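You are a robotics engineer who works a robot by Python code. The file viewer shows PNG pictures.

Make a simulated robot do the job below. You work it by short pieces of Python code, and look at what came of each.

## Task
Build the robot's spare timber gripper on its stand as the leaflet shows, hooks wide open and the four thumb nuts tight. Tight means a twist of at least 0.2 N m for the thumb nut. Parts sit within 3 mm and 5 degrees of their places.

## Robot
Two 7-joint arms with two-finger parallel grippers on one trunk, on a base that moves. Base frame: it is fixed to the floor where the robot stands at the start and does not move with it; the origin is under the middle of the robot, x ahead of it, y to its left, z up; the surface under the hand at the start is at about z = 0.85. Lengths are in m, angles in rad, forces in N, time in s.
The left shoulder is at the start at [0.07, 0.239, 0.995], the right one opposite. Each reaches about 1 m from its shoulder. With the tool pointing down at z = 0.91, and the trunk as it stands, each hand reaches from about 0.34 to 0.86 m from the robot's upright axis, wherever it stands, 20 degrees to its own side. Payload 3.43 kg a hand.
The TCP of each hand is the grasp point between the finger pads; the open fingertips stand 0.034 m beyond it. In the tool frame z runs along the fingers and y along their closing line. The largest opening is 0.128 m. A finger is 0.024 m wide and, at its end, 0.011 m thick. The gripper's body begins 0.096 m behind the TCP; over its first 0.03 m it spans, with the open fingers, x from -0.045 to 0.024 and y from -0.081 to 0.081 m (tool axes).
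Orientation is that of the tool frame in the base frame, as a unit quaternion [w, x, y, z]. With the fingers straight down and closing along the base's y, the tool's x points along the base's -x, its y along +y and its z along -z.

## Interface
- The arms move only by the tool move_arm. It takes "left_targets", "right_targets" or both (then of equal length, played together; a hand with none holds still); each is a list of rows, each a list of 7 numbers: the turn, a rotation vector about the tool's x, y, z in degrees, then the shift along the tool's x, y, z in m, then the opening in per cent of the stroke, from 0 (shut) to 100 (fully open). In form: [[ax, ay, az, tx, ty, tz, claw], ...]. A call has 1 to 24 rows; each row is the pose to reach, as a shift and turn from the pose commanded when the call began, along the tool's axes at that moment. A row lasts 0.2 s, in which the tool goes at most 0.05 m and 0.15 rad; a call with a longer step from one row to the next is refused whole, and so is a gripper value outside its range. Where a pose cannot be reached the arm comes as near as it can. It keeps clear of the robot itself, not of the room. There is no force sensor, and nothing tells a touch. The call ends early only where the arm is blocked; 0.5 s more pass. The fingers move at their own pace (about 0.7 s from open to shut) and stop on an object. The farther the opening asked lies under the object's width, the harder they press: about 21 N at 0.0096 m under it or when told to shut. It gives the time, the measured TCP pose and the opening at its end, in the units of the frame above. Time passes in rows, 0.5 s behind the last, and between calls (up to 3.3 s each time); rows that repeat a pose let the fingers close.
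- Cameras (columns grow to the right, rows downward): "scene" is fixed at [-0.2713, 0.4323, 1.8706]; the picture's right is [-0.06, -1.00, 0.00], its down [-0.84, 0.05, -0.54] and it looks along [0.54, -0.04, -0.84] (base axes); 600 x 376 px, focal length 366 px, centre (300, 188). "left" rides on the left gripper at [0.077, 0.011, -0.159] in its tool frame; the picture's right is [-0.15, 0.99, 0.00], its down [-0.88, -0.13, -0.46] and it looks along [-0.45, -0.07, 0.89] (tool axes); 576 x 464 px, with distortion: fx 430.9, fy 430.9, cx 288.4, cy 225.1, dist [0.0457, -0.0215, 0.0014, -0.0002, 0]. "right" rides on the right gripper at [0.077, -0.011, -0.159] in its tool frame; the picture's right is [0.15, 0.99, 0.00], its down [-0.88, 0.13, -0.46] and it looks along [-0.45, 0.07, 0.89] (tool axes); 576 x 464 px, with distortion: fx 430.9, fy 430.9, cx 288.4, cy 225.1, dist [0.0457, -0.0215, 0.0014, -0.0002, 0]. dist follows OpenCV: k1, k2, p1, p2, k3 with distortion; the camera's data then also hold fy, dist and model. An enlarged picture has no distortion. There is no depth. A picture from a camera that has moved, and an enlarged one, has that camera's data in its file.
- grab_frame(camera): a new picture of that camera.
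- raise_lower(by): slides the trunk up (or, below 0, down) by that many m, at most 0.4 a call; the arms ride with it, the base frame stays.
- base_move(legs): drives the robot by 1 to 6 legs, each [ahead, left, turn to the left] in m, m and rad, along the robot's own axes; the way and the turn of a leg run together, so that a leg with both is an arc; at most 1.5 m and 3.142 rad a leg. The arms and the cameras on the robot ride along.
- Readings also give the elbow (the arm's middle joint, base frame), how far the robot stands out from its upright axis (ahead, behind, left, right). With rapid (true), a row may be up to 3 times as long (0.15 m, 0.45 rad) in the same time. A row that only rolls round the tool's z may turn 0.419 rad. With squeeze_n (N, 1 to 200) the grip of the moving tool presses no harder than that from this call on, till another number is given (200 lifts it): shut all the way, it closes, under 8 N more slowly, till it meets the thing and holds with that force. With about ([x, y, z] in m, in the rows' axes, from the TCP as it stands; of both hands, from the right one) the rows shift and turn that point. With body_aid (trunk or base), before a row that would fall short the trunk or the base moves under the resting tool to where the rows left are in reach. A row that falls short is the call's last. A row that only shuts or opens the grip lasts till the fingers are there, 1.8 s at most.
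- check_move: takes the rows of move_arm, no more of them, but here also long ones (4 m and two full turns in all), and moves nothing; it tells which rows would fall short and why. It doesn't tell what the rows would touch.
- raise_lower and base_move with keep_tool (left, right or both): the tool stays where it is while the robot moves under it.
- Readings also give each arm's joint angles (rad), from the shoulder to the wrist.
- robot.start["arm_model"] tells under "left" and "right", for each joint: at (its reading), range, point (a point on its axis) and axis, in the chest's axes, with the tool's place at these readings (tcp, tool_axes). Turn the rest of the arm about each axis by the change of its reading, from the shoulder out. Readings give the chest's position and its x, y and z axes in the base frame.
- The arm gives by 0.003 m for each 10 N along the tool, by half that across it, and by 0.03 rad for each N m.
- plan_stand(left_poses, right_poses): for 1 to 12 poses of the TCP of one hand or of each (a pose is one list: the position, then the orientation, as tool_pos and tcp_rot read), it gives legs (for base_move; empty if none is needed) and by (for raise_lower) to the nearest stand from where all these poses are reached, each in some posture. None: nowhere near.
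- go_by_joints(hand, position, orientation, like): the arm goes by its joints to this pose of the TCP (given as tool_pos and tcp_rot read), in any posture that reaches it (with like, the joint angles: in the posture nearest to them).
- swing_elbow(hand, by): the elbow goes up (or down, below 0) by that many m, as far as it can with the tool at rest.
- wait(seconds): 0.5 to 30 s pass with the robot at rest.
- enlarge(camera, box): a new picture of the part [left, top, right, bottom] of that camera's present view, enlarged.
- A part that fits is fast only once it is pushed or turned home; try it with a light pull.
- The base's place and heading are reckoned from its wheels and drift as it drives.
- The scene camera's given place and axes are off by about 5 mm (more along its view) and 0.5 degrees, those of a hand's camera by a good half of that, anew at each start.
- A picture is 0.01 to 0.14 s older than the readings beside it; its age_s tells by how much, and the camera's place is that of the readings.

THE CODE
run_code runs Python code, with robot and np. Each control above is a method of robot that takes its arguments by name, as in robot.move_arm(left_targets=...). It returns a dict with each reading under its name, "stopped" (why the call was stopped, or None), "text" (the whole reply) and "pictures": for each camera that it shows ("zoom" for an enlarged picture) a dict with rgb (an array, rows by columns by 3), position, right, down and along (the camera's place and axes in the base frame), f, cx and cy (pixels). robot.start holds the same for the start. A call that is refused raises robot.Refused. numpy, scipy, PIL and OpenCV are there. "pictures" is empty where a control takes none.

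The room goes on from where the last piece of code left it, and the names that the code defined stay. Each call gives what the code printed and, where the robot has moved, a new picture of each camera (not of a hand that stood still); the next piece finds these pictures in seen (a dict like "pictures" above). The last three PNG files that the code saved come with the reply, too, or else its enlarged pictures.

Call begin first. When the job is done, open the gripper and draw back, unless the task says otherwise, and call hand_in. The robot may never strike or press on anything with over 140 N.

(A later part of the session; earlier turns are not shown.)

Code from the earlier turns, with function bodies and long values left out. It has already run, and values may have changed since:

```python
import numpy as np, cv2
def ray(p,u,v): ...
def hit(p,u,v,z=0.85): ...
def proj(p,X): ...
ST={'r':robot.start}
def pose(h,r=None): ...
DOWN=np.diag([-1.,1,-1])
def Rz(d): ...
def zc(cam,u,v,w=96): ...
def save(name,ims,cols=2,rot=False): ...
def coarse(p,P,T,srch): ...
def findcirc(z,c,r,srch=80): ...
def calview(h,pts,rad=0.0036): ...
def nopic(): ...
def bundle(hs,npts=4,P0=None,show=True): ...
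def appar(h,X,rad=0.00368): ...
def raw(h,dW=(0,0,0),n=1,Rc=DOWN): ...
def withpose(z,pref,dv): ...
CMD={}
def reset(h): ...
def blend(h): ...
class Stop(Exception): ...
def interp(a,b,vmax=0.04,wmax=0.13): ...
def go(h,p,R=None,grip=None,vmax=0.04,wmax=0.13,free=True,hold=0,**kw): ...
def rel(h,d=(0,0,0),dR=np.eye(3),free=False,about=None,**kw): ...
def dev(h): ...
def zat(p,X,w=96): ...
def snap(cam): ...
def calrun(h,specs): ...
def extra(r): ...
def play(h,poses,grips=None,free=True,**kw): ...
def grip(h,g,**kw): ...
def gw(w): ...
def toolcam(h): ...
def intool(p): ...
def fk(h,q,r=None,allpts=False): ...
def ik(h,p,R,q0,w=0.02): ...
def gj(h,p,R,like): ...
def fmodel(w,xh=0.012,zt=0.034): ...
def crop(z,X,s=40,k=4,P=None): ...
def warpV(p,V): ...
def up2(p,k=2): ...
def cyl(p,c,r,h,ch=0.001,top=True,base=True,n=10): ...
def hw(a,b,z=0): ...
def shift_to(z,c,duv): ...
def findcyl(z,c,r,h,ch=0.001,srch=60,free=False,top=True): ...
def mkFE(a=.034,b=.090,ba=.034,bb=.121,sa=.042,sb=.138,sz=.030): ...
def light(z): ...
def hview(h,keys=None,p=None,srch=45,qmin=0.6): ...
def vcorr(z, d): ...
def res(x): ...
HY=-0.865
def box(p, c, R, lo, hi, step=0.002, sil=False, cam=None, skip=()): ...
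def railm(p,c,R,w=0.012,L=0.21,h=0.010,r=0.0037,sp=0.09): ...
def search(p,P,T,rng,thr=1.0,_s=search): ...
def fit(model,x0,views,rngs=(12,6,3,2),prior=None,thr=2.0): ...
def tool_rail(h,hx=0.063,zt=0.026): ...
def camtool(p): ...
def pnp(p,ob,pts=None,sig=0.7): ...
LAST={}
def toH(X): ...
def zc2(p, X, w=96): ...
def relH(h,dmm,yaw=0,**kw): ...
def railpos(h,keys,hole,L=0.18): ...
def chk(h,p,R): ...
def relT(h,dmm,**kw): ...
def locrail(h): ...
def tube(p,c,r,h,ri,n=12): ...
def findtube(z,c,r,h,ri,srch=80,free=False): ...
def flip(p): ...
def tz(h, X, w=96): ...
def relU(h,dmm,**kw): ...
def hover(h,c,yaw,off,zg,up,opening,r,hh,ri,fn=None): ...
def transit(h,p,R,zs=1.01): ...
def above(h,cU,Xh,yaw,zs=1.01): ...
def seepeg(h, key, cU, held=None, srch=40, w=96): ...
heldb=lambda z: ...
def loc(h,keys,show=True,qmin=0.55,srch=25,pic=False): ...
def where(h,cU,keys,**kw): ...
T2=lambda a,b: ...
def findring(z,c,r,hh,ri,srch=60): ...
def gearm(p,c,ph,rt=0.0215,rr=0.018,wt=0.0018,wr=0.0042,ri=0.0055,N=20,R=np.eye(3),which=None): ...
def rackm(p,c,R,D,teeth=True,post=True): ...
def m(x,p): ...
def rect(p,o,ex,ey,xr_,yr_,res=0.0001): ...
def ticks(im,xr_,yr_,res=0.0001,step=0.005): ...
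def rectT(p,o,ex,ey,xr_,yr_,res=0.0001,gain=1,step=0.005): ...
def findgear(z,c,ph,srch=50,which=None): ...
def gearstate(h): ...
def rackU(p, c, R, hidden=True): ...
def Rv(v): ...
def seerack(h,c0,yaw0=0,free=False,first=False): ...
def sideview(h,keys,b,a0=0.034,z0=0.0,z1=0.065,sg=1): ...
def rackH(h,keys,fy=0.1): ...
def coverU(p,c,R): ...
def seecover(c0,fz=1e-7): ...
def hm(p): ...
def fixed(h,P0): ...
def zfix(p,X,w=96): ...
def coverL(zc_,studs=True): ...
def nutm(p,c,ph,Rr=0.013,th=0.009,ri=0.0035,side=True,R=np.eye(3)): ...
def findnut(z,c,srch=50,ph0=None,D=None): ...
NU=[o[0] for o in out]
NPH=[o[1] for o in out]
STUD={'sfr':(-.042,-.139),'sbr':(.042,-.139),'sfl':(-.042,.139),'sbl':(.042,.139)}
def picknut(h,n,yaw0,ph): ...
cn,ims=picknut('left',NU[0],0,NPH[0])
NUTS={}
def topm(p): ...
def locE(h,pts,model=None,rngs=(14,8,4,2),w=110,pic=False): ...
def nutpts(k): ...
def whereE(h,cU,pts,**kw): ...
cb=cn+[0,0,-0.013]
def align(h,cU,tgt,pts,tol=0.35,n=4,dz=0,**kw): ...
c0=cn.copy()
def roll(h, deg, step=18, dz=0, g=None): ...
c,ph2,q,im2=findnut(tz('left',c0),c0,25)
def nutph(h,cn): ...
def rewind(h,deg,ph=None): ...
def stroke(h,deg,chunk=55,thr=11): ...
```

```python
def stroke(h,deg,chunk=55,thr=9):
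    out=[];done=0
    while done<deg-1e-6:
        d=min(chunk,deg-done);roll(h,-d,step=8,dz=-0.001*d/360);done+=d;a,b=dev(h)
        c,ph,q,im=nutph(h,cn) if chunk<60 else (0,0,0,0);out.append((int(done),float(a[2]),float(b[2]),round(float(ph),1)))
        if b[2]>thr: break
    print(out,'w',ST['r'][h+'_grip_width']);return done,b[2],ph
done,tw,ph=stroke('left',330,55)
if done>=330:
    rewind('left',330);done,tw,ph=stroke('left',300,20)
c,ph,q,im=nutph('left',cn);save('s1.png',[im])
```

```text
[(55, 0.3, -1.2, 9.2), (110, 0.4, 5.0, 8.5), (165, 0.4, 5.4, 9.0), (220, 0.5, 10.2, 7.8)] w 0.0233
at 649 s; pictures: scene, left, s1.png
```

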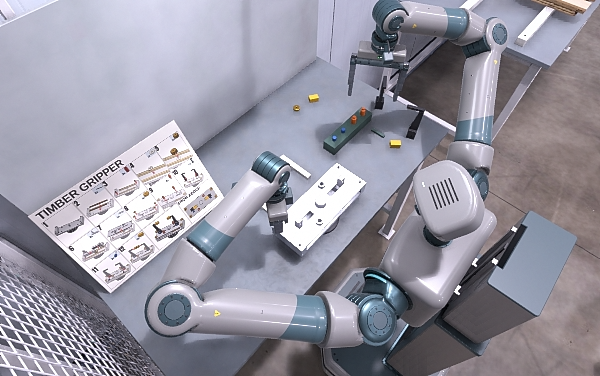

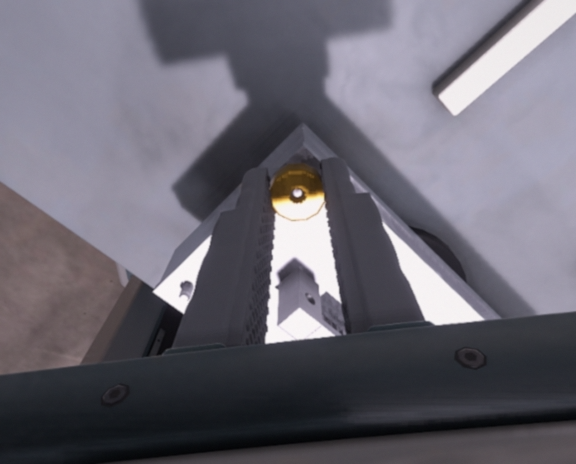

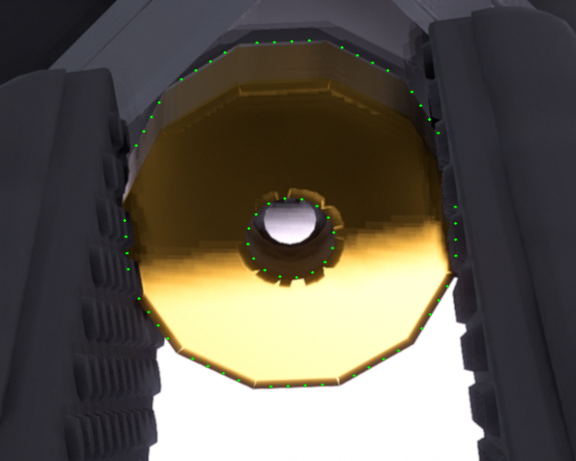

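```python
done,tw,ph=stroke('left',110,10,thr=20);print(ST['r']['left_joint angles']);nopic()
```

```text
[(10, 0.5, 12.0, 9.0), (20, 0.5, 15.1, 10.1), (30, 1.2, 9.2, 25.4), (40, 1.0, 2.6, 29.4), (50, 0.8, 1.8, 13.6), (60, 0.9, -3.5, 19.1), (70, -0.5, 15.2, 23.5), (80, -0.5, 16.4, 26.2), (90, 0.2, 10.0, 5.2), (100, 0.3, 8.4, 14.8), (110, 0.2, 4.4, 25.2)] w 0.0242
[1.89, 0.73, -1.257, 2.222, 2.096, -1.822, -2.564]
at 658 s; pictures: scene, left
```

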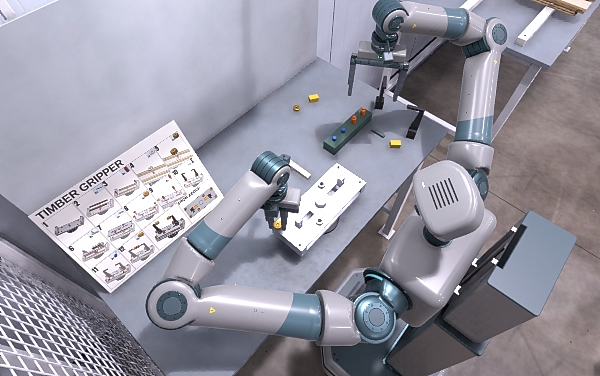

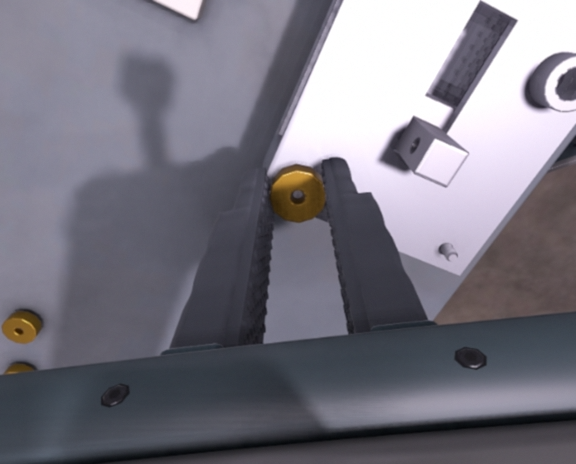

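```python
def leave(h):
    grip(h,gw(0.04));rel(h,[0,0,0.075],vmax=0.02)
leave('left');NUTS['sbl']=1
roll('left',240,step=22);go('left',[0.56,0.33,1.04],DOWN)
cn,ims=picknut('left',NU[1],0,NPH[1]);cb=cn+[0,0,-0.013]
go('left',[0.52,0.30,1.03],Rz(50)@DOWN)
above('left',cb,hw(*STUD['sfl'],0.047),95,1.02);print(ST['r']["left joints allow a turn about the tool's z of"],ST['r']['left_joint angles'])
X=whereE('left',cb,nutpts('sfl'),pic=True);save('s1.png',[ims[1]]+LAST['ims'][:3])
```

```text
hover [  1.9691  -1.1771 -44.    ] 9.617784753855782 (0.44, 0.89)
0.0241 (array([-0.8,  0.3, -0.6]), array([ 2.9,  5.3, -2.1]))
held [  0.175   -0.0556 -23.7208] 15.820485977049673 (0.23, 0.73) [0.605, 0.299, 0.676, 0.636]
[6.283, -0.175] [2.731, 0.696, -2.091, 2.409, 2.4, -1.251, 2.991]
locE 4 [-0.  -0.2  1.1 -0.2 -0.2  0.8] (0.06, 0.24)
part at [-41.3  138.92  47.36] (array([-0.5, -0.2, -0.9]), array([-0.9, -2.4,  0.2]))
at 677 s; pictures: scene, left, s1.png
```

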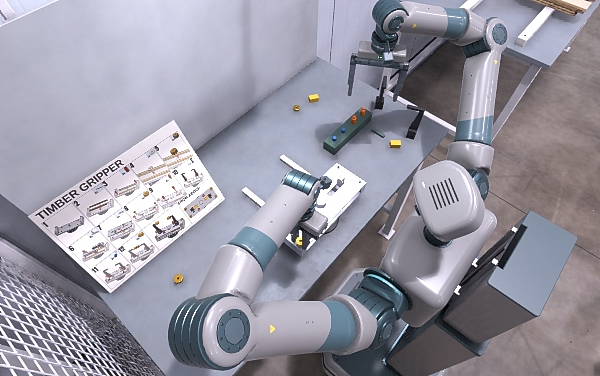

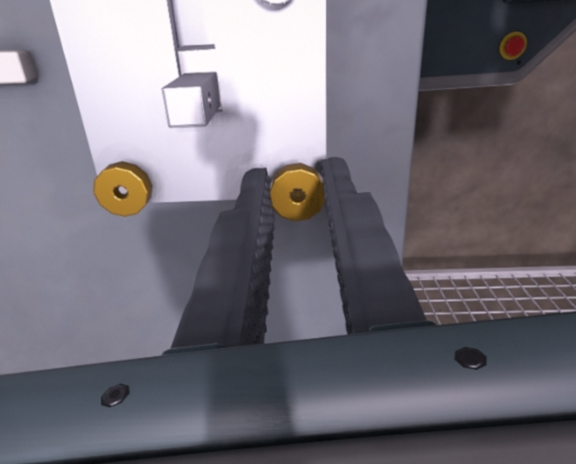

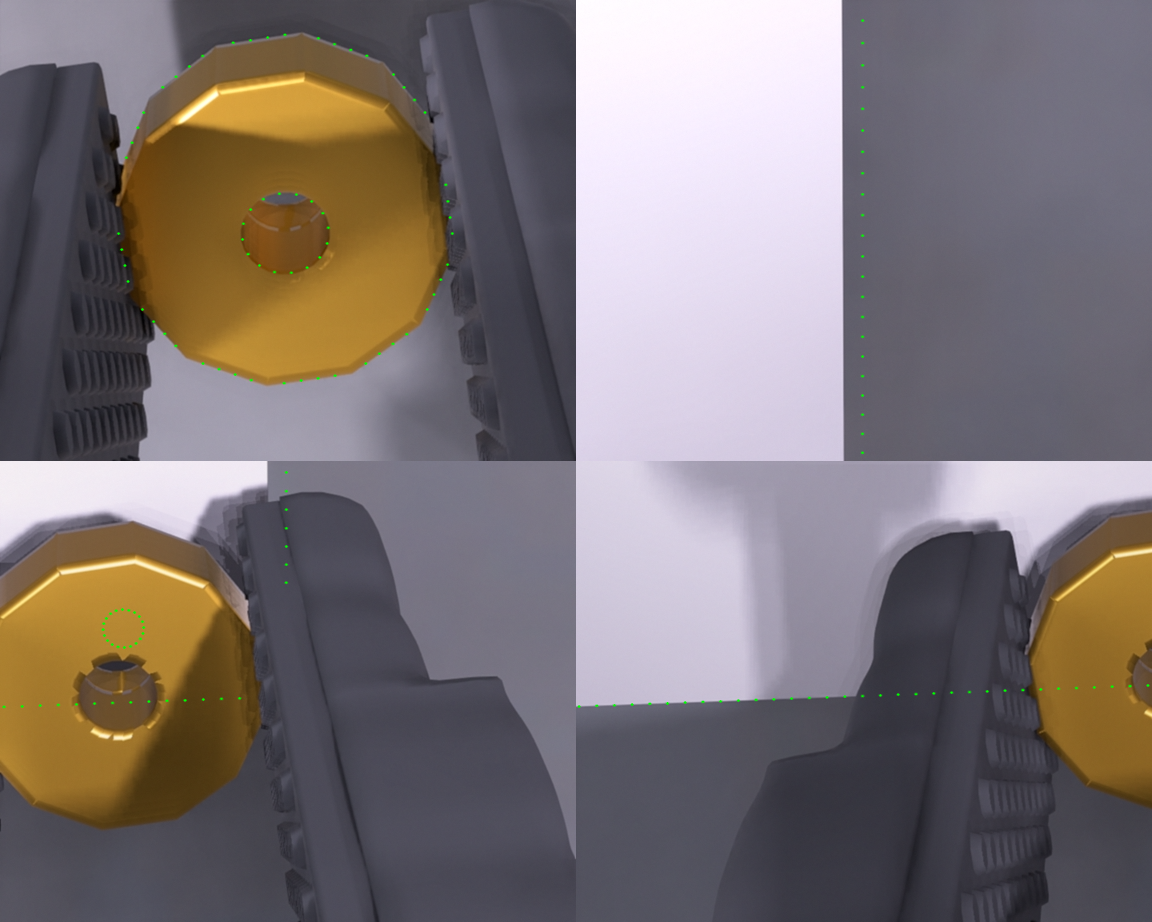

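```python
def nutpts(k):
    a,b=STUD[k];sa,sb=np.sign(a),np.sign(b)
    return [(sa*.058,sb*.105,.034),(sa*.005,sb*.15,.034),(-sa*.048,sb*.142,.04),(-sa*.058,sb*.10,.034),(sa*.058,sb*.075,.034)]
RG=(32,16,8,4,2)
relH('left',[0,0,0],yaw=-8)
X=align('left',cb,STUD['sfl'],nutpts('sfl'),rngs=RG,pic=True);save('s1.png',LAST['ims'][:4])
```

```text
locE 5 [-0.  -1.1  0.   1.3 -0.4 -1.6] (0.04, 0.76)
part at [-42.86 139.21  47.65] (array([-0.3, -0.9,  0.3]), array([ 2.7, -0.9, -0.9]))
locE 5 [-0.2 -1.2  0.1  1.6 -0.4 -1.5] (0.04, 0.77)
part at [-42.89 139.22  47.61] (array([-1. , -0.5,  0.2]), array([ 2.7, -0.9, -0.9]))
locE 5 [-0.3  0.1 -0.9  6.   0.  -0.3] (0.06, 0.76)
part at [-42.25 138.43  47.3 ] (array([-1.1,  0.1,  0.9]), array([ 2.7, -0.9, -0.9]))
locE 5 [-1.7  0.1  0.3  2.1 -2.1 -1. ] (0.03, 0.78)
part at [-41.84 139.04  47.24] (array([-0.7,  0.5, -0.8]), array([ 2.7, -0.9, -0.9]))
at 680 s; pictures: scene, left, s1.png
```

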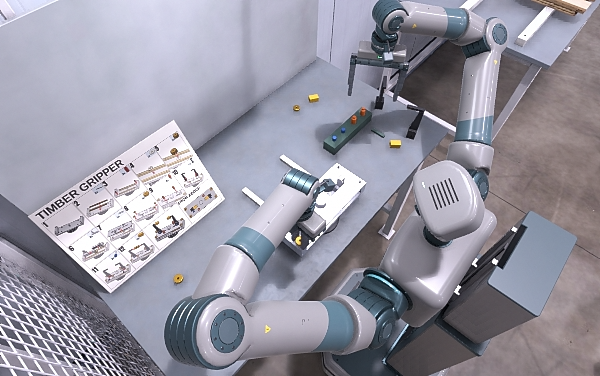

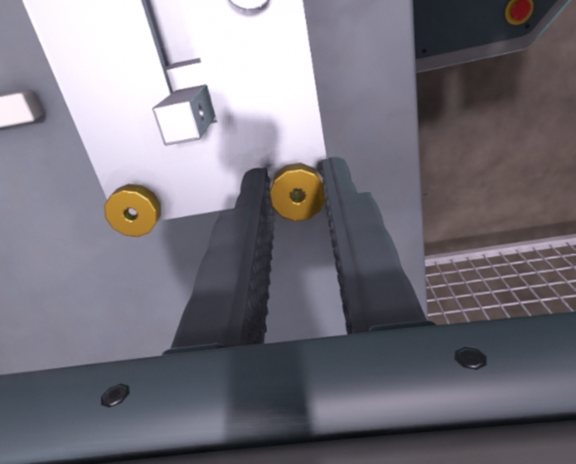

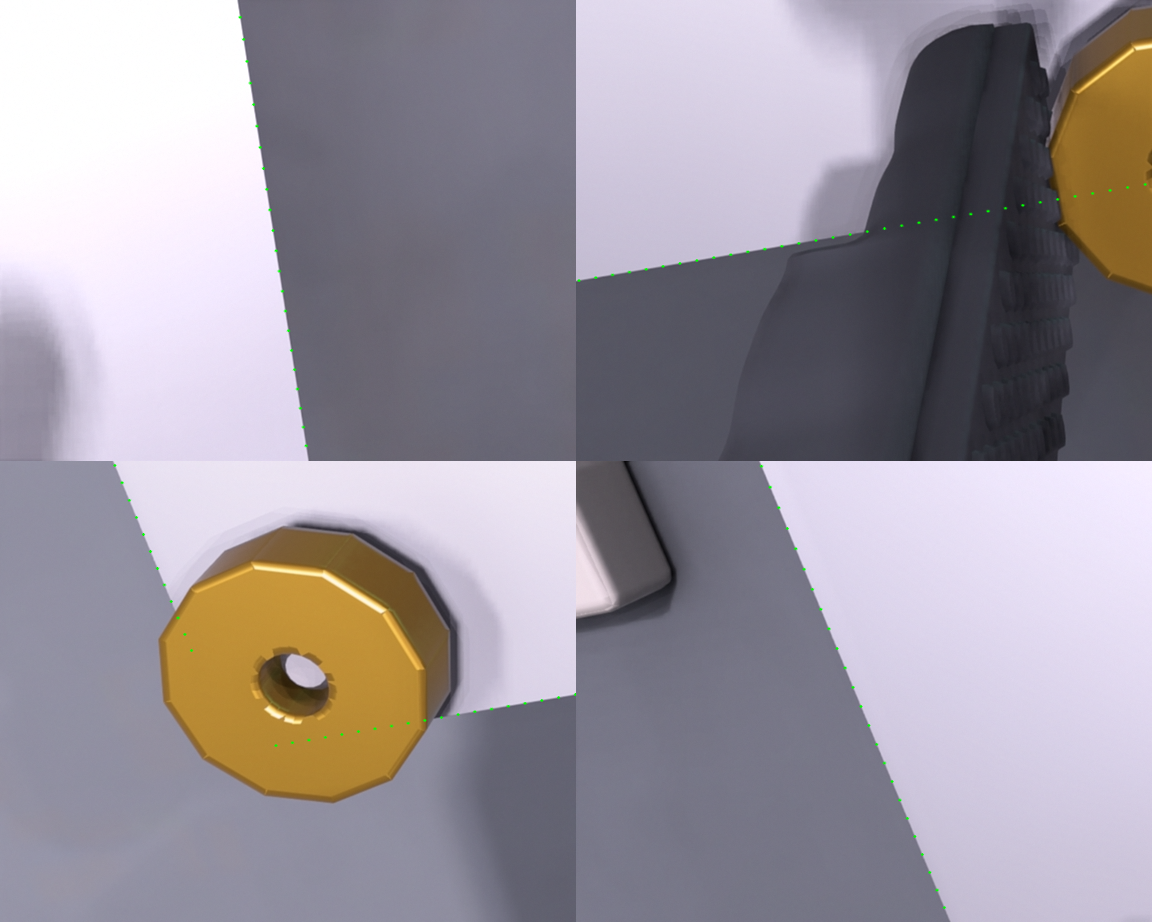

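```python
def nutz(k):
    z=zc2(LAST['p'],hw(*STUD[k],0.045));c,ph,q,im=findnut(z,hw(*STUD[k],0.047),30)
    o,d=ray(z,*proj(z,c)[0]);A=hw(*STUD[k],0);t=((A-o)[:2]@d[:2])/(d[:2]@d[:2]);Xz=toH(o+d*t)*1e3;print(k,'top at',np.round(Xz,2),'phase',round(ph,1),q);return im
nutz('sbl')
def seatnut(h,k,X):
    relH(h,[0,0,41.5-X[2]],vmax=0.002);X=whereE(h,cb,nutpts(k),rngs=RG);assert X[2]<42.8,'jam'
    relH(h,[0,0,38.0-X[2]],vmax=0.0015);X=whereE(h,cb,nutpts(k),rngs=RG);print(nutph(h,cn)[:3])
def screw(h,n=6,deg=330):
    tot=0
    for i in range(n):
        log=[]
        for d in (deg-180,150):
            roll(h,-d,step=8,dz=-0.001*d/360);tot+=d;log.append(dev(h)[1][2])
        phs=[nutph(h,cn)[1]]
        for j in range(3):
            roll(h,-10,step=5);tot+=10;phs.append(nutph(h,cn)[1]);log.append(dev(h)[1][2])
        slip=np.sum([(b-a+8)%30-8 for a,b in zip(phs,phs[1:])])
        print('turned',tot,'twist',np.array(log),'phase',np.round(phs,1),'slip',round(slip,1),'dz',dev(h)[0][2],'q7',ST['r'][h+'_joint angles'][6])
        if slip>15: return True
        if i<n-1: rewind(h,deg)
    return False
seatnut('left','sfl',X);ok=screw('left');print(ok);nopic()
```

```text
sbl top at [ 42.1  138.88  48.1 ] phase 26.4 (0.44, 0.77)
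locE 5 [-0.6  0.3 -0.4  3.6 -0.2 -1.1] (0.04, 0.74)
part at [-41.87 139.56  41.86] (array([-0.5,  0.4, -0.2]), array([ 2.7, -0.9, -0.9]))
locE 5 [-0.4 -0.7  0.3  3.2 -0.2 -1.5] (0.04, 0.73)
part at [-41.78 140.    39.01] (array([-0.3,  0.8,  1.4]), array([ 4.6, -0.2, -0.9]))
(array([-0.0007, -0.0001, -0.0237]), np.float64(21.880975253914276), (0.43, 0.66))
turned 330 twist [-5.3  1.  -0.9 -2.6  0.9] phase [21.9 22.  22.1 22.1] slip 0.2 dz 1.1 q7 -2.384
 open: nut [0.71 0.05] 21.7 (0.72, 0.61) 2.791
turned 660 twist [-1.7 -3.5 -4.2 -3.9  4.3] phase [15.7 15.1 15.5 19.5] slip 3.8 dz 1.0 q7 -2.265
 open: nut [-1.04 -0.59] 15.7 (0.74, 0.38) 2.869
turned 990 twist [ 2.3  0.4 -2.2  4.1  2.3] phase [7.3 8.1 9.  8.7] slip 1.4 dz -0.6 q7 -2.276
 open: nut [ 0.04 -0.19] 9.1 (0.6, 0.64) 2.899
turned 1320 twist [-1.5  0.4 -3.5 -5.   0.5] phase [26.7 26.5 26.7 22.7] slip -3.9 dz 0.6 q7 -2.363
 open: nut [-0.25  0.53] 21.8 (0.32, 0.62) 2.796
turned 1650 twist [ 4.2 -1.3 -0.3  9.9  6.2] phase [10.2 20.7 21.3  7.4] slip 27.2 dz 0.4 q7 -2.25
True
at 772 s; pictures: scene, left
```

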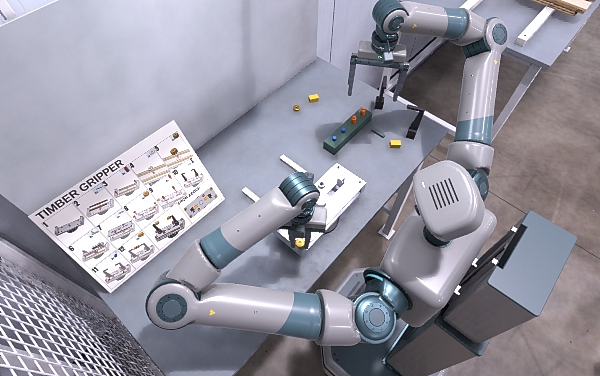

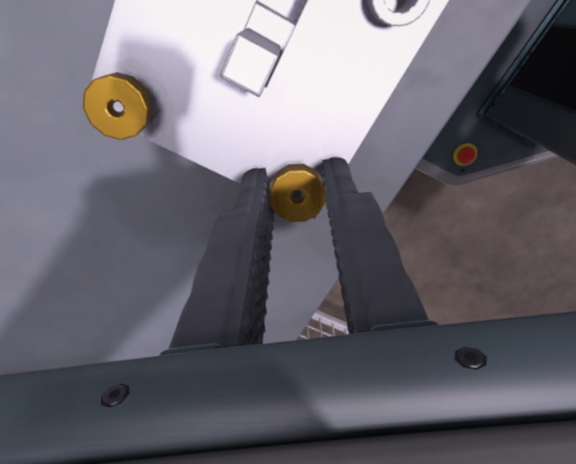

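```python
def twist(h,deg=45,step=3):
    grip(h,gw(0.037));roll(h,60,step=20);base=[]
    for j in range(6): roll(h,-step);base.append(dev(h)[1][2])
    grip(h,0);log=[];ph=[nutph(h,cn)[1]]
    for j in range(int(deg/step)): roll(h,-step);log.append(dev(h)[1][2])
    ph.append(nutph(h,cn)[1]);top=np.sort(log)[-3:].mean()-np.mean(base)
    print('free',np.array(base),'held',np.array(log),'phase',np.round(ph,1),'peak twist about',round(top*1e-3/0.03,2),'N m')
twist('left');nopic()
```

```text
free [ 0.1  0.5 -1.   2.6  2.5  2.4] held [ 5.2 10.1  3.2  4.6  4.3  2.1 -1.9  2.3 12.7 15.  13.4  9.7 12.   8.2 10.4] phase [27.1  7.5] peak twist about 0.42 N m
at 787 s; pictures: scene
```

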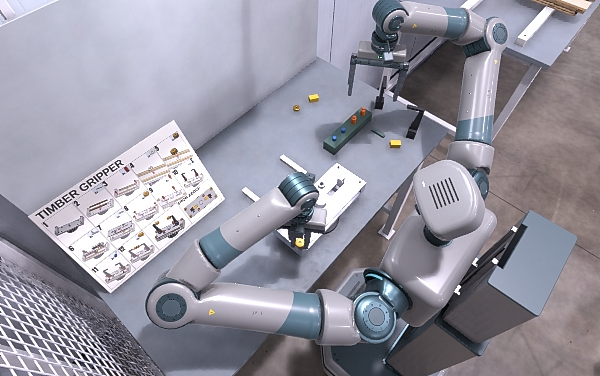

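```python
leave('left');NUTS['sfl']=1
go('right',[0.72,-0.34,1.08],Rz(-60)@DOWN)
roll('left',220,step=22);go('left',[0.54,0.36,1.04],DOWN)
cn,ims=picknut('left',NU[2],0,NPH[2]);cb=cn+[0,0,-0.013]
go('left',[0.56,0.25,1.04],Rz(30)@DOWN)
above('left',cb,hw(*STUD['sbr'],0.047),60,1.04);print(ST['r']["left joints allow a turn about the tool's z of"],ST['r']['left_joint angles'])
X=whereE('left',cb,nutpts('sbr'),pic=True,rngs=RG);save('s1.png',[ims[1]]+LAST['ims'][:3])
```

```text
hover [  0.9735  -0.7563 -44.    ] 14.732436305218293 (0.84, 0.52)
0.0249 (array([ 0.3, -0.5,  0.7]), array([ 2.8, -3.6,  2. ]))
held [  0.9228  -0.1416 -24.3543] 15.599321388898877 (0.4, 0.64) [0.723, 0.299, 0.695, 0.561]
[5.934, -0.873] [2.471, 0.028, -1.89, 1.819, 2.443, -1.201, 2.506]
locE 5 [-0.  -0.1  0.2  0.5 -0.4 -0.1] (0.06, 0.68)
part at [  41.2  -138.95   46.68] (array([-0.7,  0.2, -0.2]), array([ 3.6,  0.5, -3.3]))
at 811 s; pictures: scene, right, left, s1.png
```

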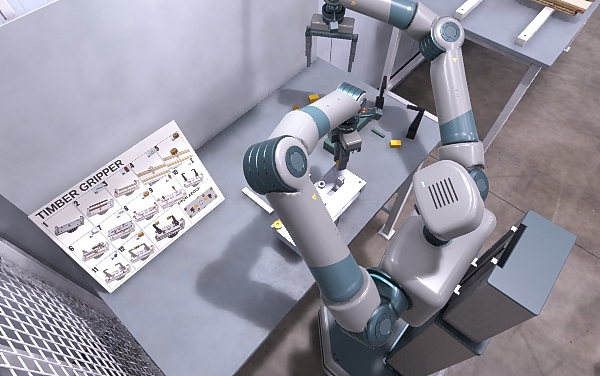

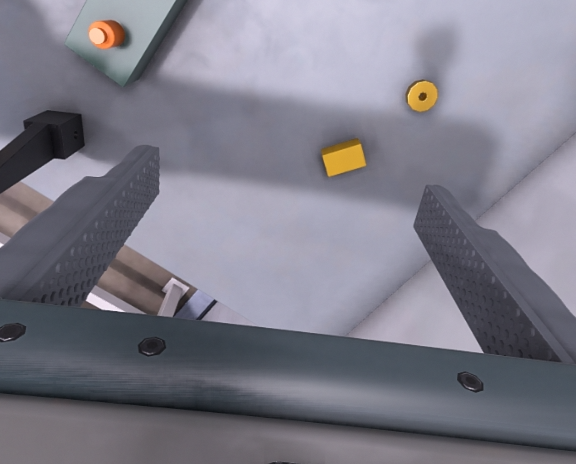

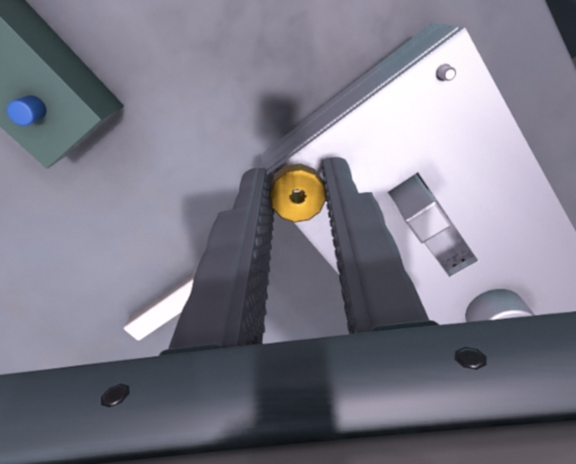

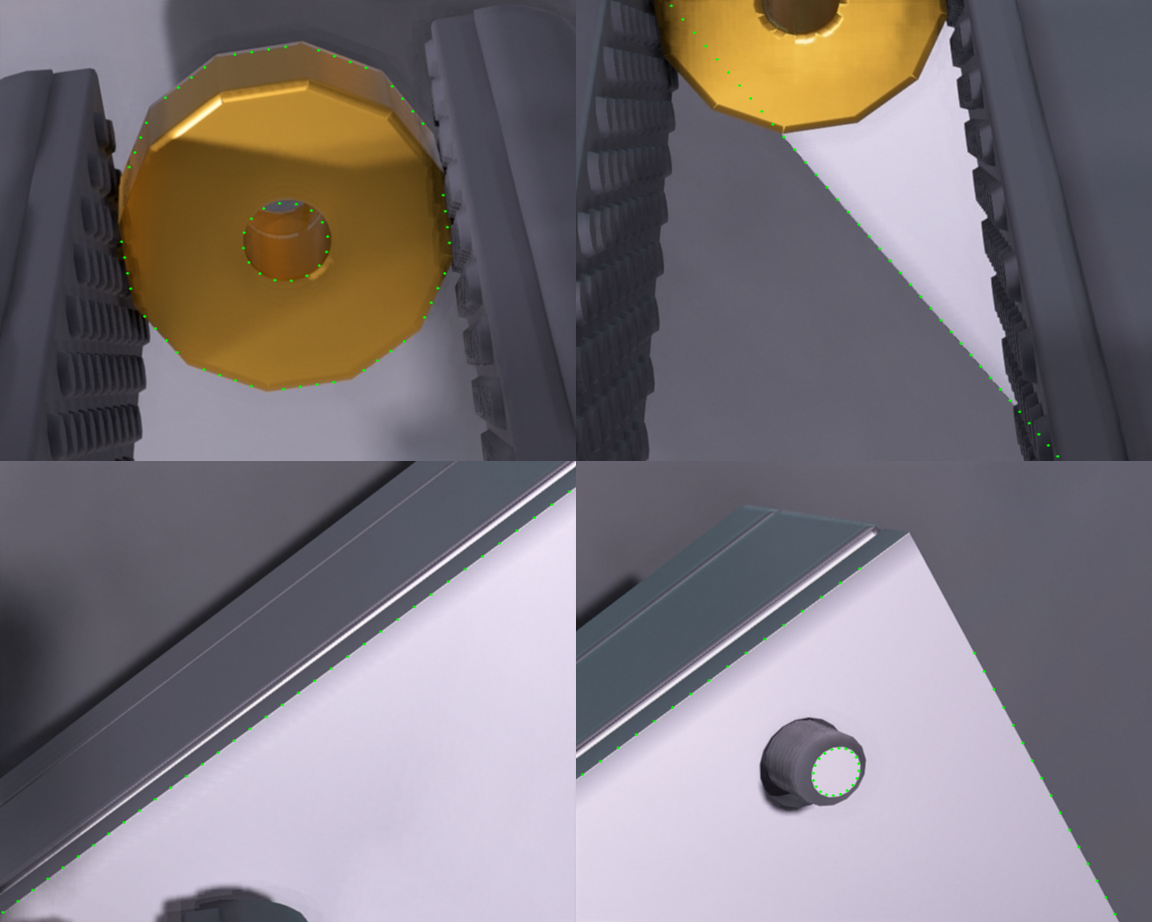

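```python
cn=np.array([0.00058,-0.0001,-0.0234]);cb=cn+[0,0,-0.014]
relH('left',[1.0,0,0],yaw=14)
X=align('left',cb,STUD['sbr'],nutpts('sbr'),rngs=RG)
seatnut('left','sbr',X);ok=screw('left');print(ok)
if ok: twist('left')
nopic()
```

```text
locE 5 [-0.3  1.5 -1.6  0.5  0.2 -0.9] (0.08, 0.83)
part at [  41.3  -137.97   46.7 ] (array([-0.5,  0.5, -0.5]), array([-0.3, -0.1,  1.6]))
locE 5 [-0.3  1.6 -1.6  0.5 -0.1  0.1] (0.08, 0.84)
part at [  41.54 -137.82   46.47] (array([-0.8,  1.6, -0.7]), array([-0.3, -0.1,  1.6]))
locE 5 [-1.6 -0.  -0.1  1.6 -0.5 -0.1] (0.07, 0.85)
part at [  42.67 -140.51   45.79] (array([-0.3,  0.4, -0.9]), array([-0.3, -0.1,  1.6]))
locE 5 [-1.4 -0.1 -0.2  1.3 -0.3 -0. ] (0.08, 0.86)
part at [  42.82 -140.6    45.6 ] (array([ 0.3, -0.9, -1. ]), array([-0.3, -0.1,  1.6]))
locE 5 [-1.   0.  -0.9  2.5 -1.9 -0.2] (0.05, 0.9)
part at [  42.38 -139.48   42.57] (array([-0. , -0.1, -0.5]), array([-0.3, -0.1,  1.6]))
locE 5 [-0.8 -0.2 -0.3  2.8 -3.3 -1.9] (0.09, 0.9)
part at [  42.22 -138.77   37.15] (array([0.1, 0.2, 0.2]), array([ 5.5,  1.4, -0.1]))
(array([ 0.0006,  0.    , -0.0234]), np.float64(14.663308494280104), (0.72, 0.64))
turned 330 twist [2.9 3.8 1.9 2.6 2.9] phase [16.6 16.1 16.5 15.9] slip -0.8 dz -0.8 q7 -2.59
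 open: nut [2.1  0.15] 16.8 (0.66, 0.56) 2.548
turned 660 twist [-1.  -0.8 -4.4 -3.2  1.4] phase [9.2 9.1 9.1 9.3] slip 0.1 dz -1.7 q7 -2.546
 open: nut [ 0.49 -0.23] 8.9 (0.61, 0.64) 2.608
turned 990 twist [ 2.1 -1.9  1.8  1.7  0.1] phase [22.9 22.6 22.3 22.4] slip -0.5 dz 0.0 q7 -2.658
 open: nut [-0.13  0.42] 21.5 (0.74, 0.73) 2.477
turned 1320 twist [-3.   0.8 -2.8  2.6 -1. ] phase [15.6 16.5 16.6 15.9] slip 0.4 dz -2.5 q7 -2.541
 open: nut [-0.18  0.03] 16.0 (0.92, 0.55) 2.601
turned 1650 twist [3.3 2.8 1.2 0.6 9.6] phase [15.8 25.   5.3 15.1] slip 29.3 dz -1.7 q7 -2.545
True
free [0.5 1.5 2.8 4.2 2.  0. ] held [10.   8.2  4.5  6.8  3.2  7.5  5.8  6.1  4.1  1.9 -0.4  9.2 10.6 17.4 10.1] phase [ 3.  13.8] peak twist about 0.36 N m
at 921 s; pictures: scene, left
```

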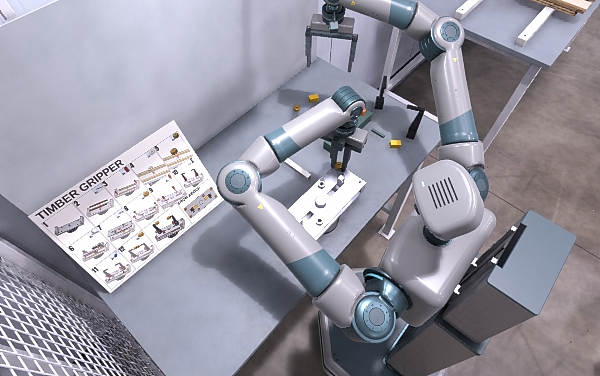

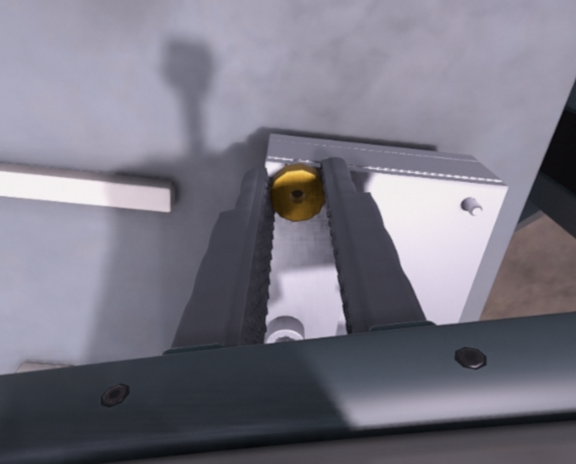

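```python
leave('left');NUTS['sbr']=1
roll('left',240,step=22);go('left',[0.55,0.33,1.08],DOWN,grip=100)
def align(h,cU,tgt,pts,tol=0.45,n=7,fn=None,**kw):
    for i in range(n):
        X=(fn or whereE)(h,cU,pts,**kw);e=np.array(tgt[:2])*1e3-X[:2]
        if np.linalg.norm(e)<tol: return X
        # correct by way of a small rise, which frees the joints' stiction
        p,R=CMD[h];d=Rz(HY)@np.array([e[0],e[1],0])*(0.9e-3 if i==0 else 0.6e-3)
        play(h,[(p+d+[0,0,0.004],R),(p+d+[0,0,0.004],R),(p+d,R)],free=False)
    X=(fn or whereE)(h,cU,pts,**kw);assert np.linalg.norm(np.array(tgt[:2])*1e3-X[:2])<0.8,'not aligned';return X
p=snap('right');n4=hit(p,422,96,0.864);z=zat(p,n4);n4,ph,q,im=findnut(z,n4,60);print(n4,ph,q)
def picknut(h,n,yaw0,ph):
    yaw=yaw0+((ph+15-yaw0+15)%30-15);R=Rz(yaw)@DOWN
    transit(h,np.array([n[0],n[1],0.95]),R,1.03);go(h,[n[0],n[1],0.887+0.02],R,grip=gw(0.042),vmax=0.02)
    c0=np.array([0,0,0.864-0.907]);c,ph2,q,im=findnut(tz(h,c0),c0,60);print('hover',c*1e3,ph2,q)
    assert np.hypot(*c[:2])<0.005 and q[1]>0.3
    relU(h,[c[0]*1e3,c[1]*1e3,0]);rel(h,[0,0,-0.02],Rz(ph2-15),vmax=0.01);print(grip(h,0),dev(h));zt=0.864-0.5*(CMD[h][0][2]+pose(h)[0][2])
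    rel(h,[0,0,0.03],vmax=0.012)
    c0=np.array([0,0,zt]);c,ph2,q,im2=findnut(tz(h,c0),c0,25,15);print('held',c*1e3,ph2,q)
    return c,[im,im2]
cn,ims=picknut('right',n4,-20,ph);cb=cn+[0,0,-0.014]
above('right',cb,hw(*STUD['sfr'],0.047),15,1.03);print(ST['r']["right joints allow a turn about the tool's z of"],ST['r']['right_joint angles'])
X=whereE('right',cb,nutpts('sfr'),pic=True,rngs=RG);save('s1.png',[ims[1]]+LAST['ims'][:3])
```

```text
[ 0.8021 -0.2623  0.864 ] 4.928622042262886 (0.34, 0.72)
hover [  0.2111   0.2823 -43.    ] 15.38545352193882 (0.38, 0.98)
0.0239 (array([-0.2, -0.5,  0.7]), array([-4.1,  0.1,  1.3]))
held [ -0.0301  -0.0688 -23.35  ] 15.05393254972567 (0.55, 0.69)
[5.236, -1.745] [2.335, 0.548, -1.588, 2.346, -0.833, 1.401, -1.674]
locE 4 [-0.2 -2.4  0.1  0.1  3.7 -0.6] (0.03, 0.51)
part at [ -43.14 -140.74   46.16] (array([-0.8,  0.6, -0. ]), array([ 2.2,  1.3, -1.6]))
at 942 s; pictures: scene, right, left, s1.png
```

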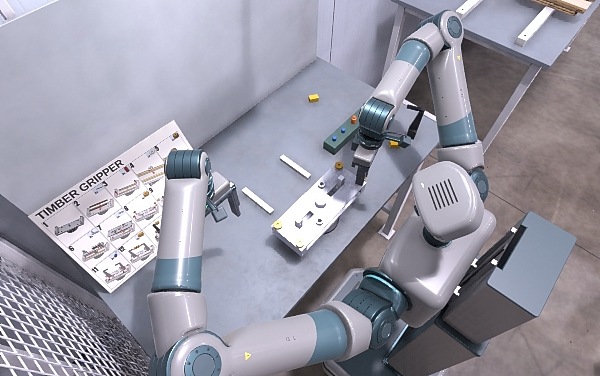

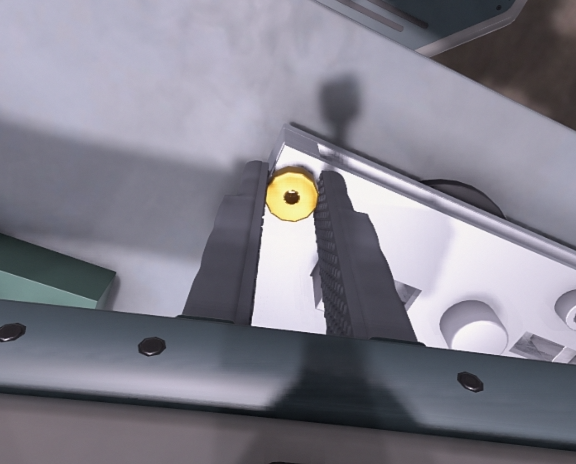

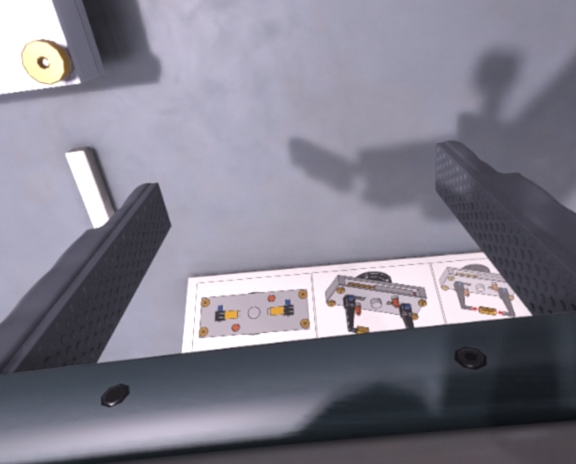

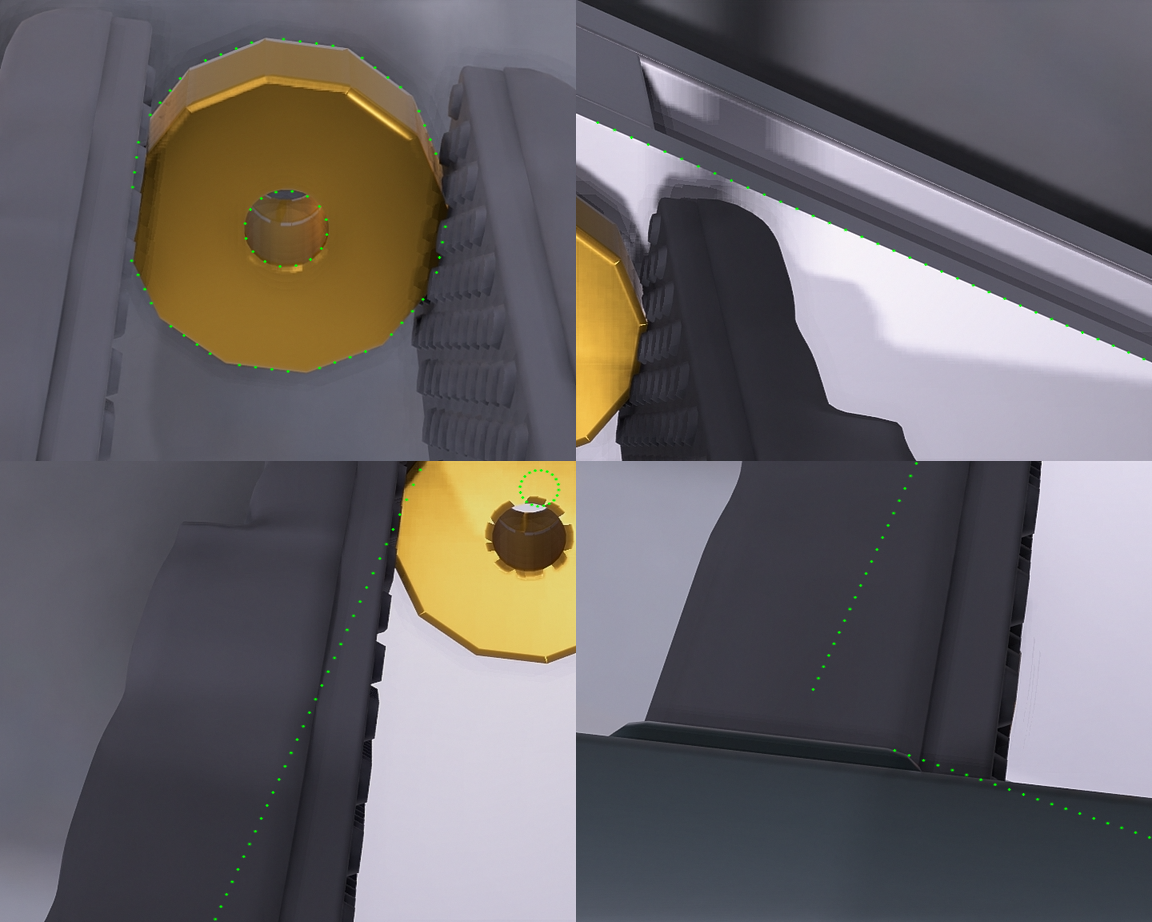

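```python
roll('right',55,step=8);print(ST['r']['right_joint angles'])
X=align('right',cb,STUD['sfr'],nutpts('sfr'),rngs=RG,pic=True);save('s1.png',LAST['ims'][:4])
```

```text
[2.15, 0.531, -1.381, 2.346, -0.878, 1.548, -2.506]
locE 5 [-1.  -0.7 -0.  -0.3  0.1 -2.4] (0.08, 0.6)
part at [ -42.93 -138.61   46.9 ] (array([-0.4,  0.9, -0. ]), array([-0.6,  1.8,  1.3]))
locE 5 [-1.5 -0.   0.8  2.2  0.1 -0.5] (0.1, 0.56)
part at [ -42.26 -139.54   47.68] (array([-0.1, -0.4, -0.6]), array([-0.6,  1.8,  1.3]))
locE 5 [-1.  -1.   1.7 -0.   0.3 -2.1] (0.1, 0.58)
part at [ -42.73 -139.01   48.03] (array([0.9, 0.8, 0.3]), array([-0.6,  1.8,  1.3]))
locE 5 [-1.2  0.   3.8  0.3 -0.3 -0.1] (0.13, 0.63)
part at [ -42.65 -139.6    49.93] (array([ 0.1, -0.1, -0.4]), array([-1.1,  3.8,  1.3]))
locE 5 [-1.1 -0.5  0.3 -0.1 -0.1 -0.9] (0.1, 0.55)
part at [ -40.8  -137.88   46.27] (array([ 0. ,  2.2, -0.3]), array([-0.6,  1.8,  1.3]))
locE 5 [-1.2 -0.3  0.1 -0.2 -0.2 -1. ] (0.12, 0.55)
part at [ -41.25 -138.08   45.74] (array([-0.2,  0.8, -0.7]), array([-1.1,  3.8,  1.3]))
locE 5 [ 0.  -1.9  1.6  1.   3.8 -0.3] (0.12, 0.58)
part at [ -42.68 -139.85   49.49] (array([0.5, 0.9, 1. ]), array([-0.6,  1.8,  0.2]))
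locE 5 [-1.4 -1.6  2.2 -0.4 -0.2 -2.1] (0.16, 0.53)
part at [ -42.64 -139.72   49.45] (array([0.6, 0.6, 0.5]), array([-0.6,  1.8,  0.2]))
Traceback (most recent call last):
  File "code121", line 3, in <module>
    X=align('right',cb,STUD['sfr'],nutpts('sfr'),rngs=RG,pic=True);save('s1.png',LAST['ims'][:4])
  File "code120", line 11, in align
    X=(fn or whereE)(h,cU,pts,**kw);assert np.linalg.norm(np.array(tgt[:2])*1e3-X[:2])<0.8,'not aligned';return X
                                           ^^^^^^^^^^^^^^^^^^^^^^^^^^^^^^^^^^^^^^^^^^^^^^^
AssertionError: not aligned
at 951 s; pictures: scene, right, 2138_zoom.png, 2139_zoom.png, 2140_zoom.png
```

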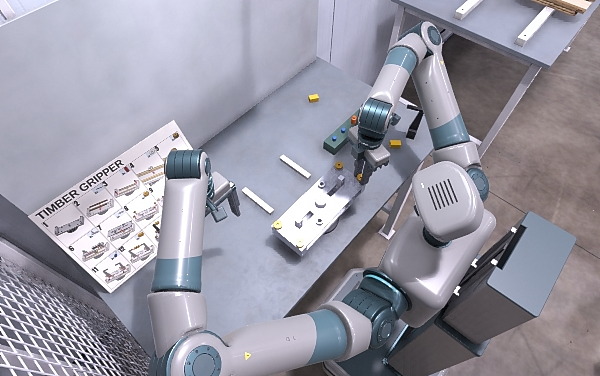

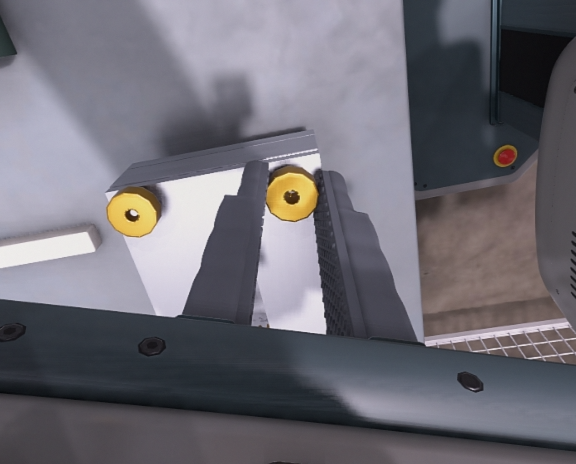

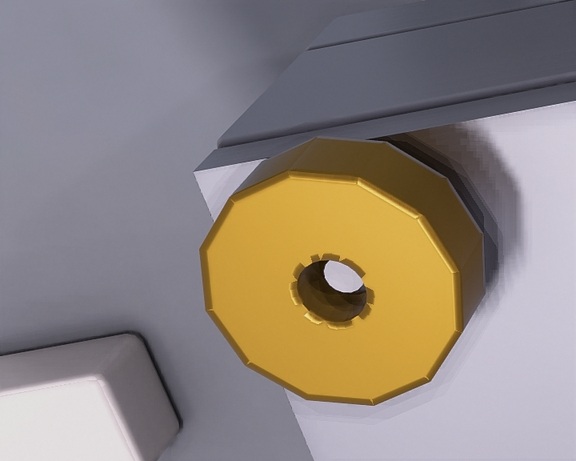

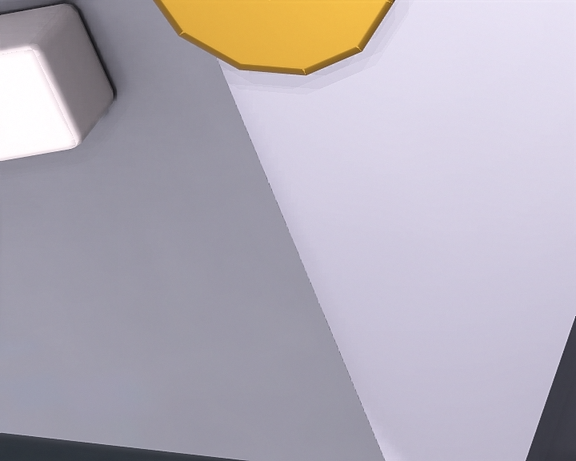

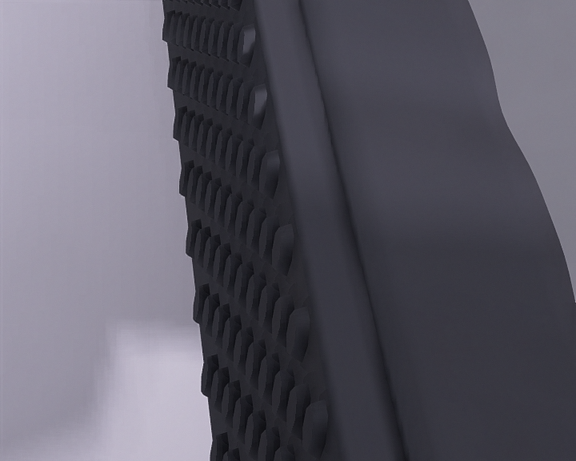

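```python
rel('right',[0,0,0.003]);roll('right',-165,step=8);rel('right',[0,0,-0.003])
X=align('right',cb,STUD['sfr'],nutpts('sfr'),rngs=RG,pic=True);save('s1.png',LAST['ims'][:4])
```

```text
locE 5 [-0.4 -1.3  0.6 -1.   0.2 -1.5] (0.07, 0.81)
part at [ -42.17 -138.71   48.01] (array([-1.2, -0.1,  0.8]), array([ 1. ,  2.4, -2.6]))
at 958 s; pictures: scene, right, s1.png
```

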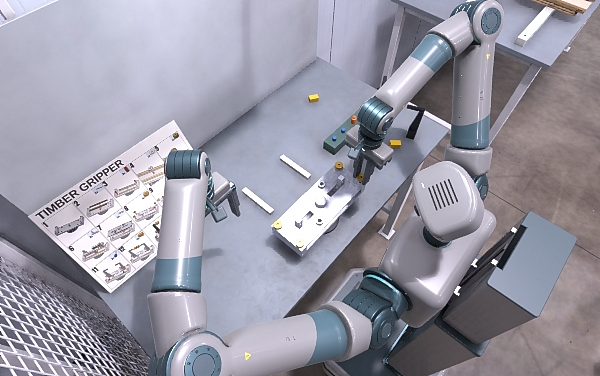

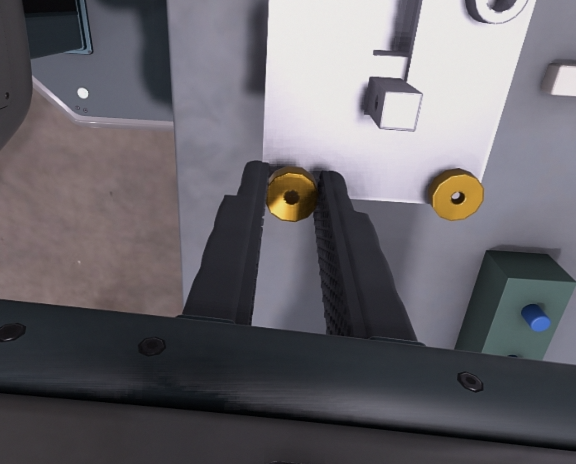

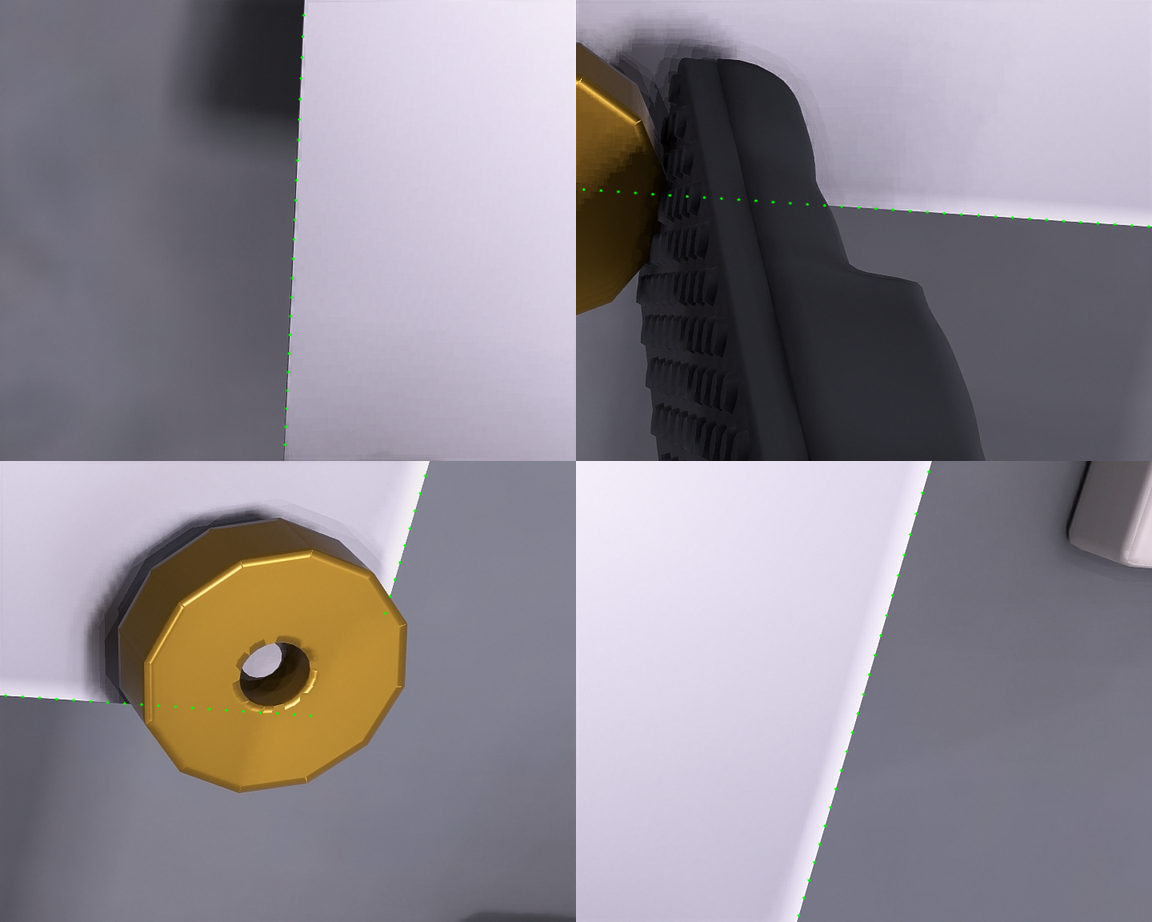

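```python
nutz('sbr')
seatnut('right','sfr',X)
roll('right',-165,step=8,dz=-0.0005);print(dev('right'),ST['r']['right_joint angles'])
rewind('right',330)
ok=screw('right');print(ok)
if ok: twist('right')
nopic()
```

```text
sbr top at [  41.98 -139.03   48.17] phase 27.5 (0.49, 0.83)
locE 5 [-0.1 -0.1  1.6 -1.9  0.1 -0.1] (0.05, 0.81)
part at [ -41.8  -138.68   40.68] (array([0.8, 0.4, 0.1]), array([-0.2, -0.1, -0.8]))
locE 5 [ 0.   0.1  0.1 -0.2 -0.8 -0.7] (0.07, 0.8)
part at [ -42.11 -139.     39.26] (array([-1.2,  0.1,  1.7]), array([ 0.5, -2. , -2.6]))
(array([-0.0005, -0.0001, -0.0233]), np.float64(17.625461077471236), (0.67, 0.66))
(array([-1.2, -0.1,  1.7]), array([ 3.3,  1.7, -0.2])) [2.765, 0.428, -2.114, 2.358, -0.635, 1.044, 2.74]
 open: nut [-0.19  0.07] 20.4 (0.1, 0.84) -2.241
turned 330 twist [-0.5 -0.5 -2.3  3.  -3. ] phase [15.9 15.9 15.8 15.9] slip -0.0 dz 0.4 q7 2.677
 open: nut [ 0.23 -0.36] 15.7 (0.25, 0.81) -2.32
turned 660 twist [ 1.4  1.5 -0.3 -1.2 -0.5] phase [8.9 8.7 8.  8.8] slip -0.1 dz -0.4 q7 2.684
 open: nut [-0.7   0.18] 8.5 (0.48, 0.88) -2.325
turned 990 twist [-4.9  2.1 -0.3 -0.8 -0.5] phase [21.9 22.1 21.5 21.3] slip -0.6 dz -0.3 q7 2.744
 open: nut [0.62 0.54] 21.4 (0.52, 0.7) -2.203
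turned 1320 twist [-4.6  1.8  4.2  3.4 -2.1] phase [15.9 16.8 25.1  5. ] slip 19.1 dz -1.1 q7 2.684
True
free [ 1.4 -2.1 -4.6  3.   2.8  2.8] held [ 7.   5.2  7.5  3.8  8.2  2.5  8.7  6.9  8.9  4.9 10.6 10.   7.1  8.   6.6] phase [23.1 23. ] peak twist about 0.31 N m
at 1058 s; pictures: scene, right
```

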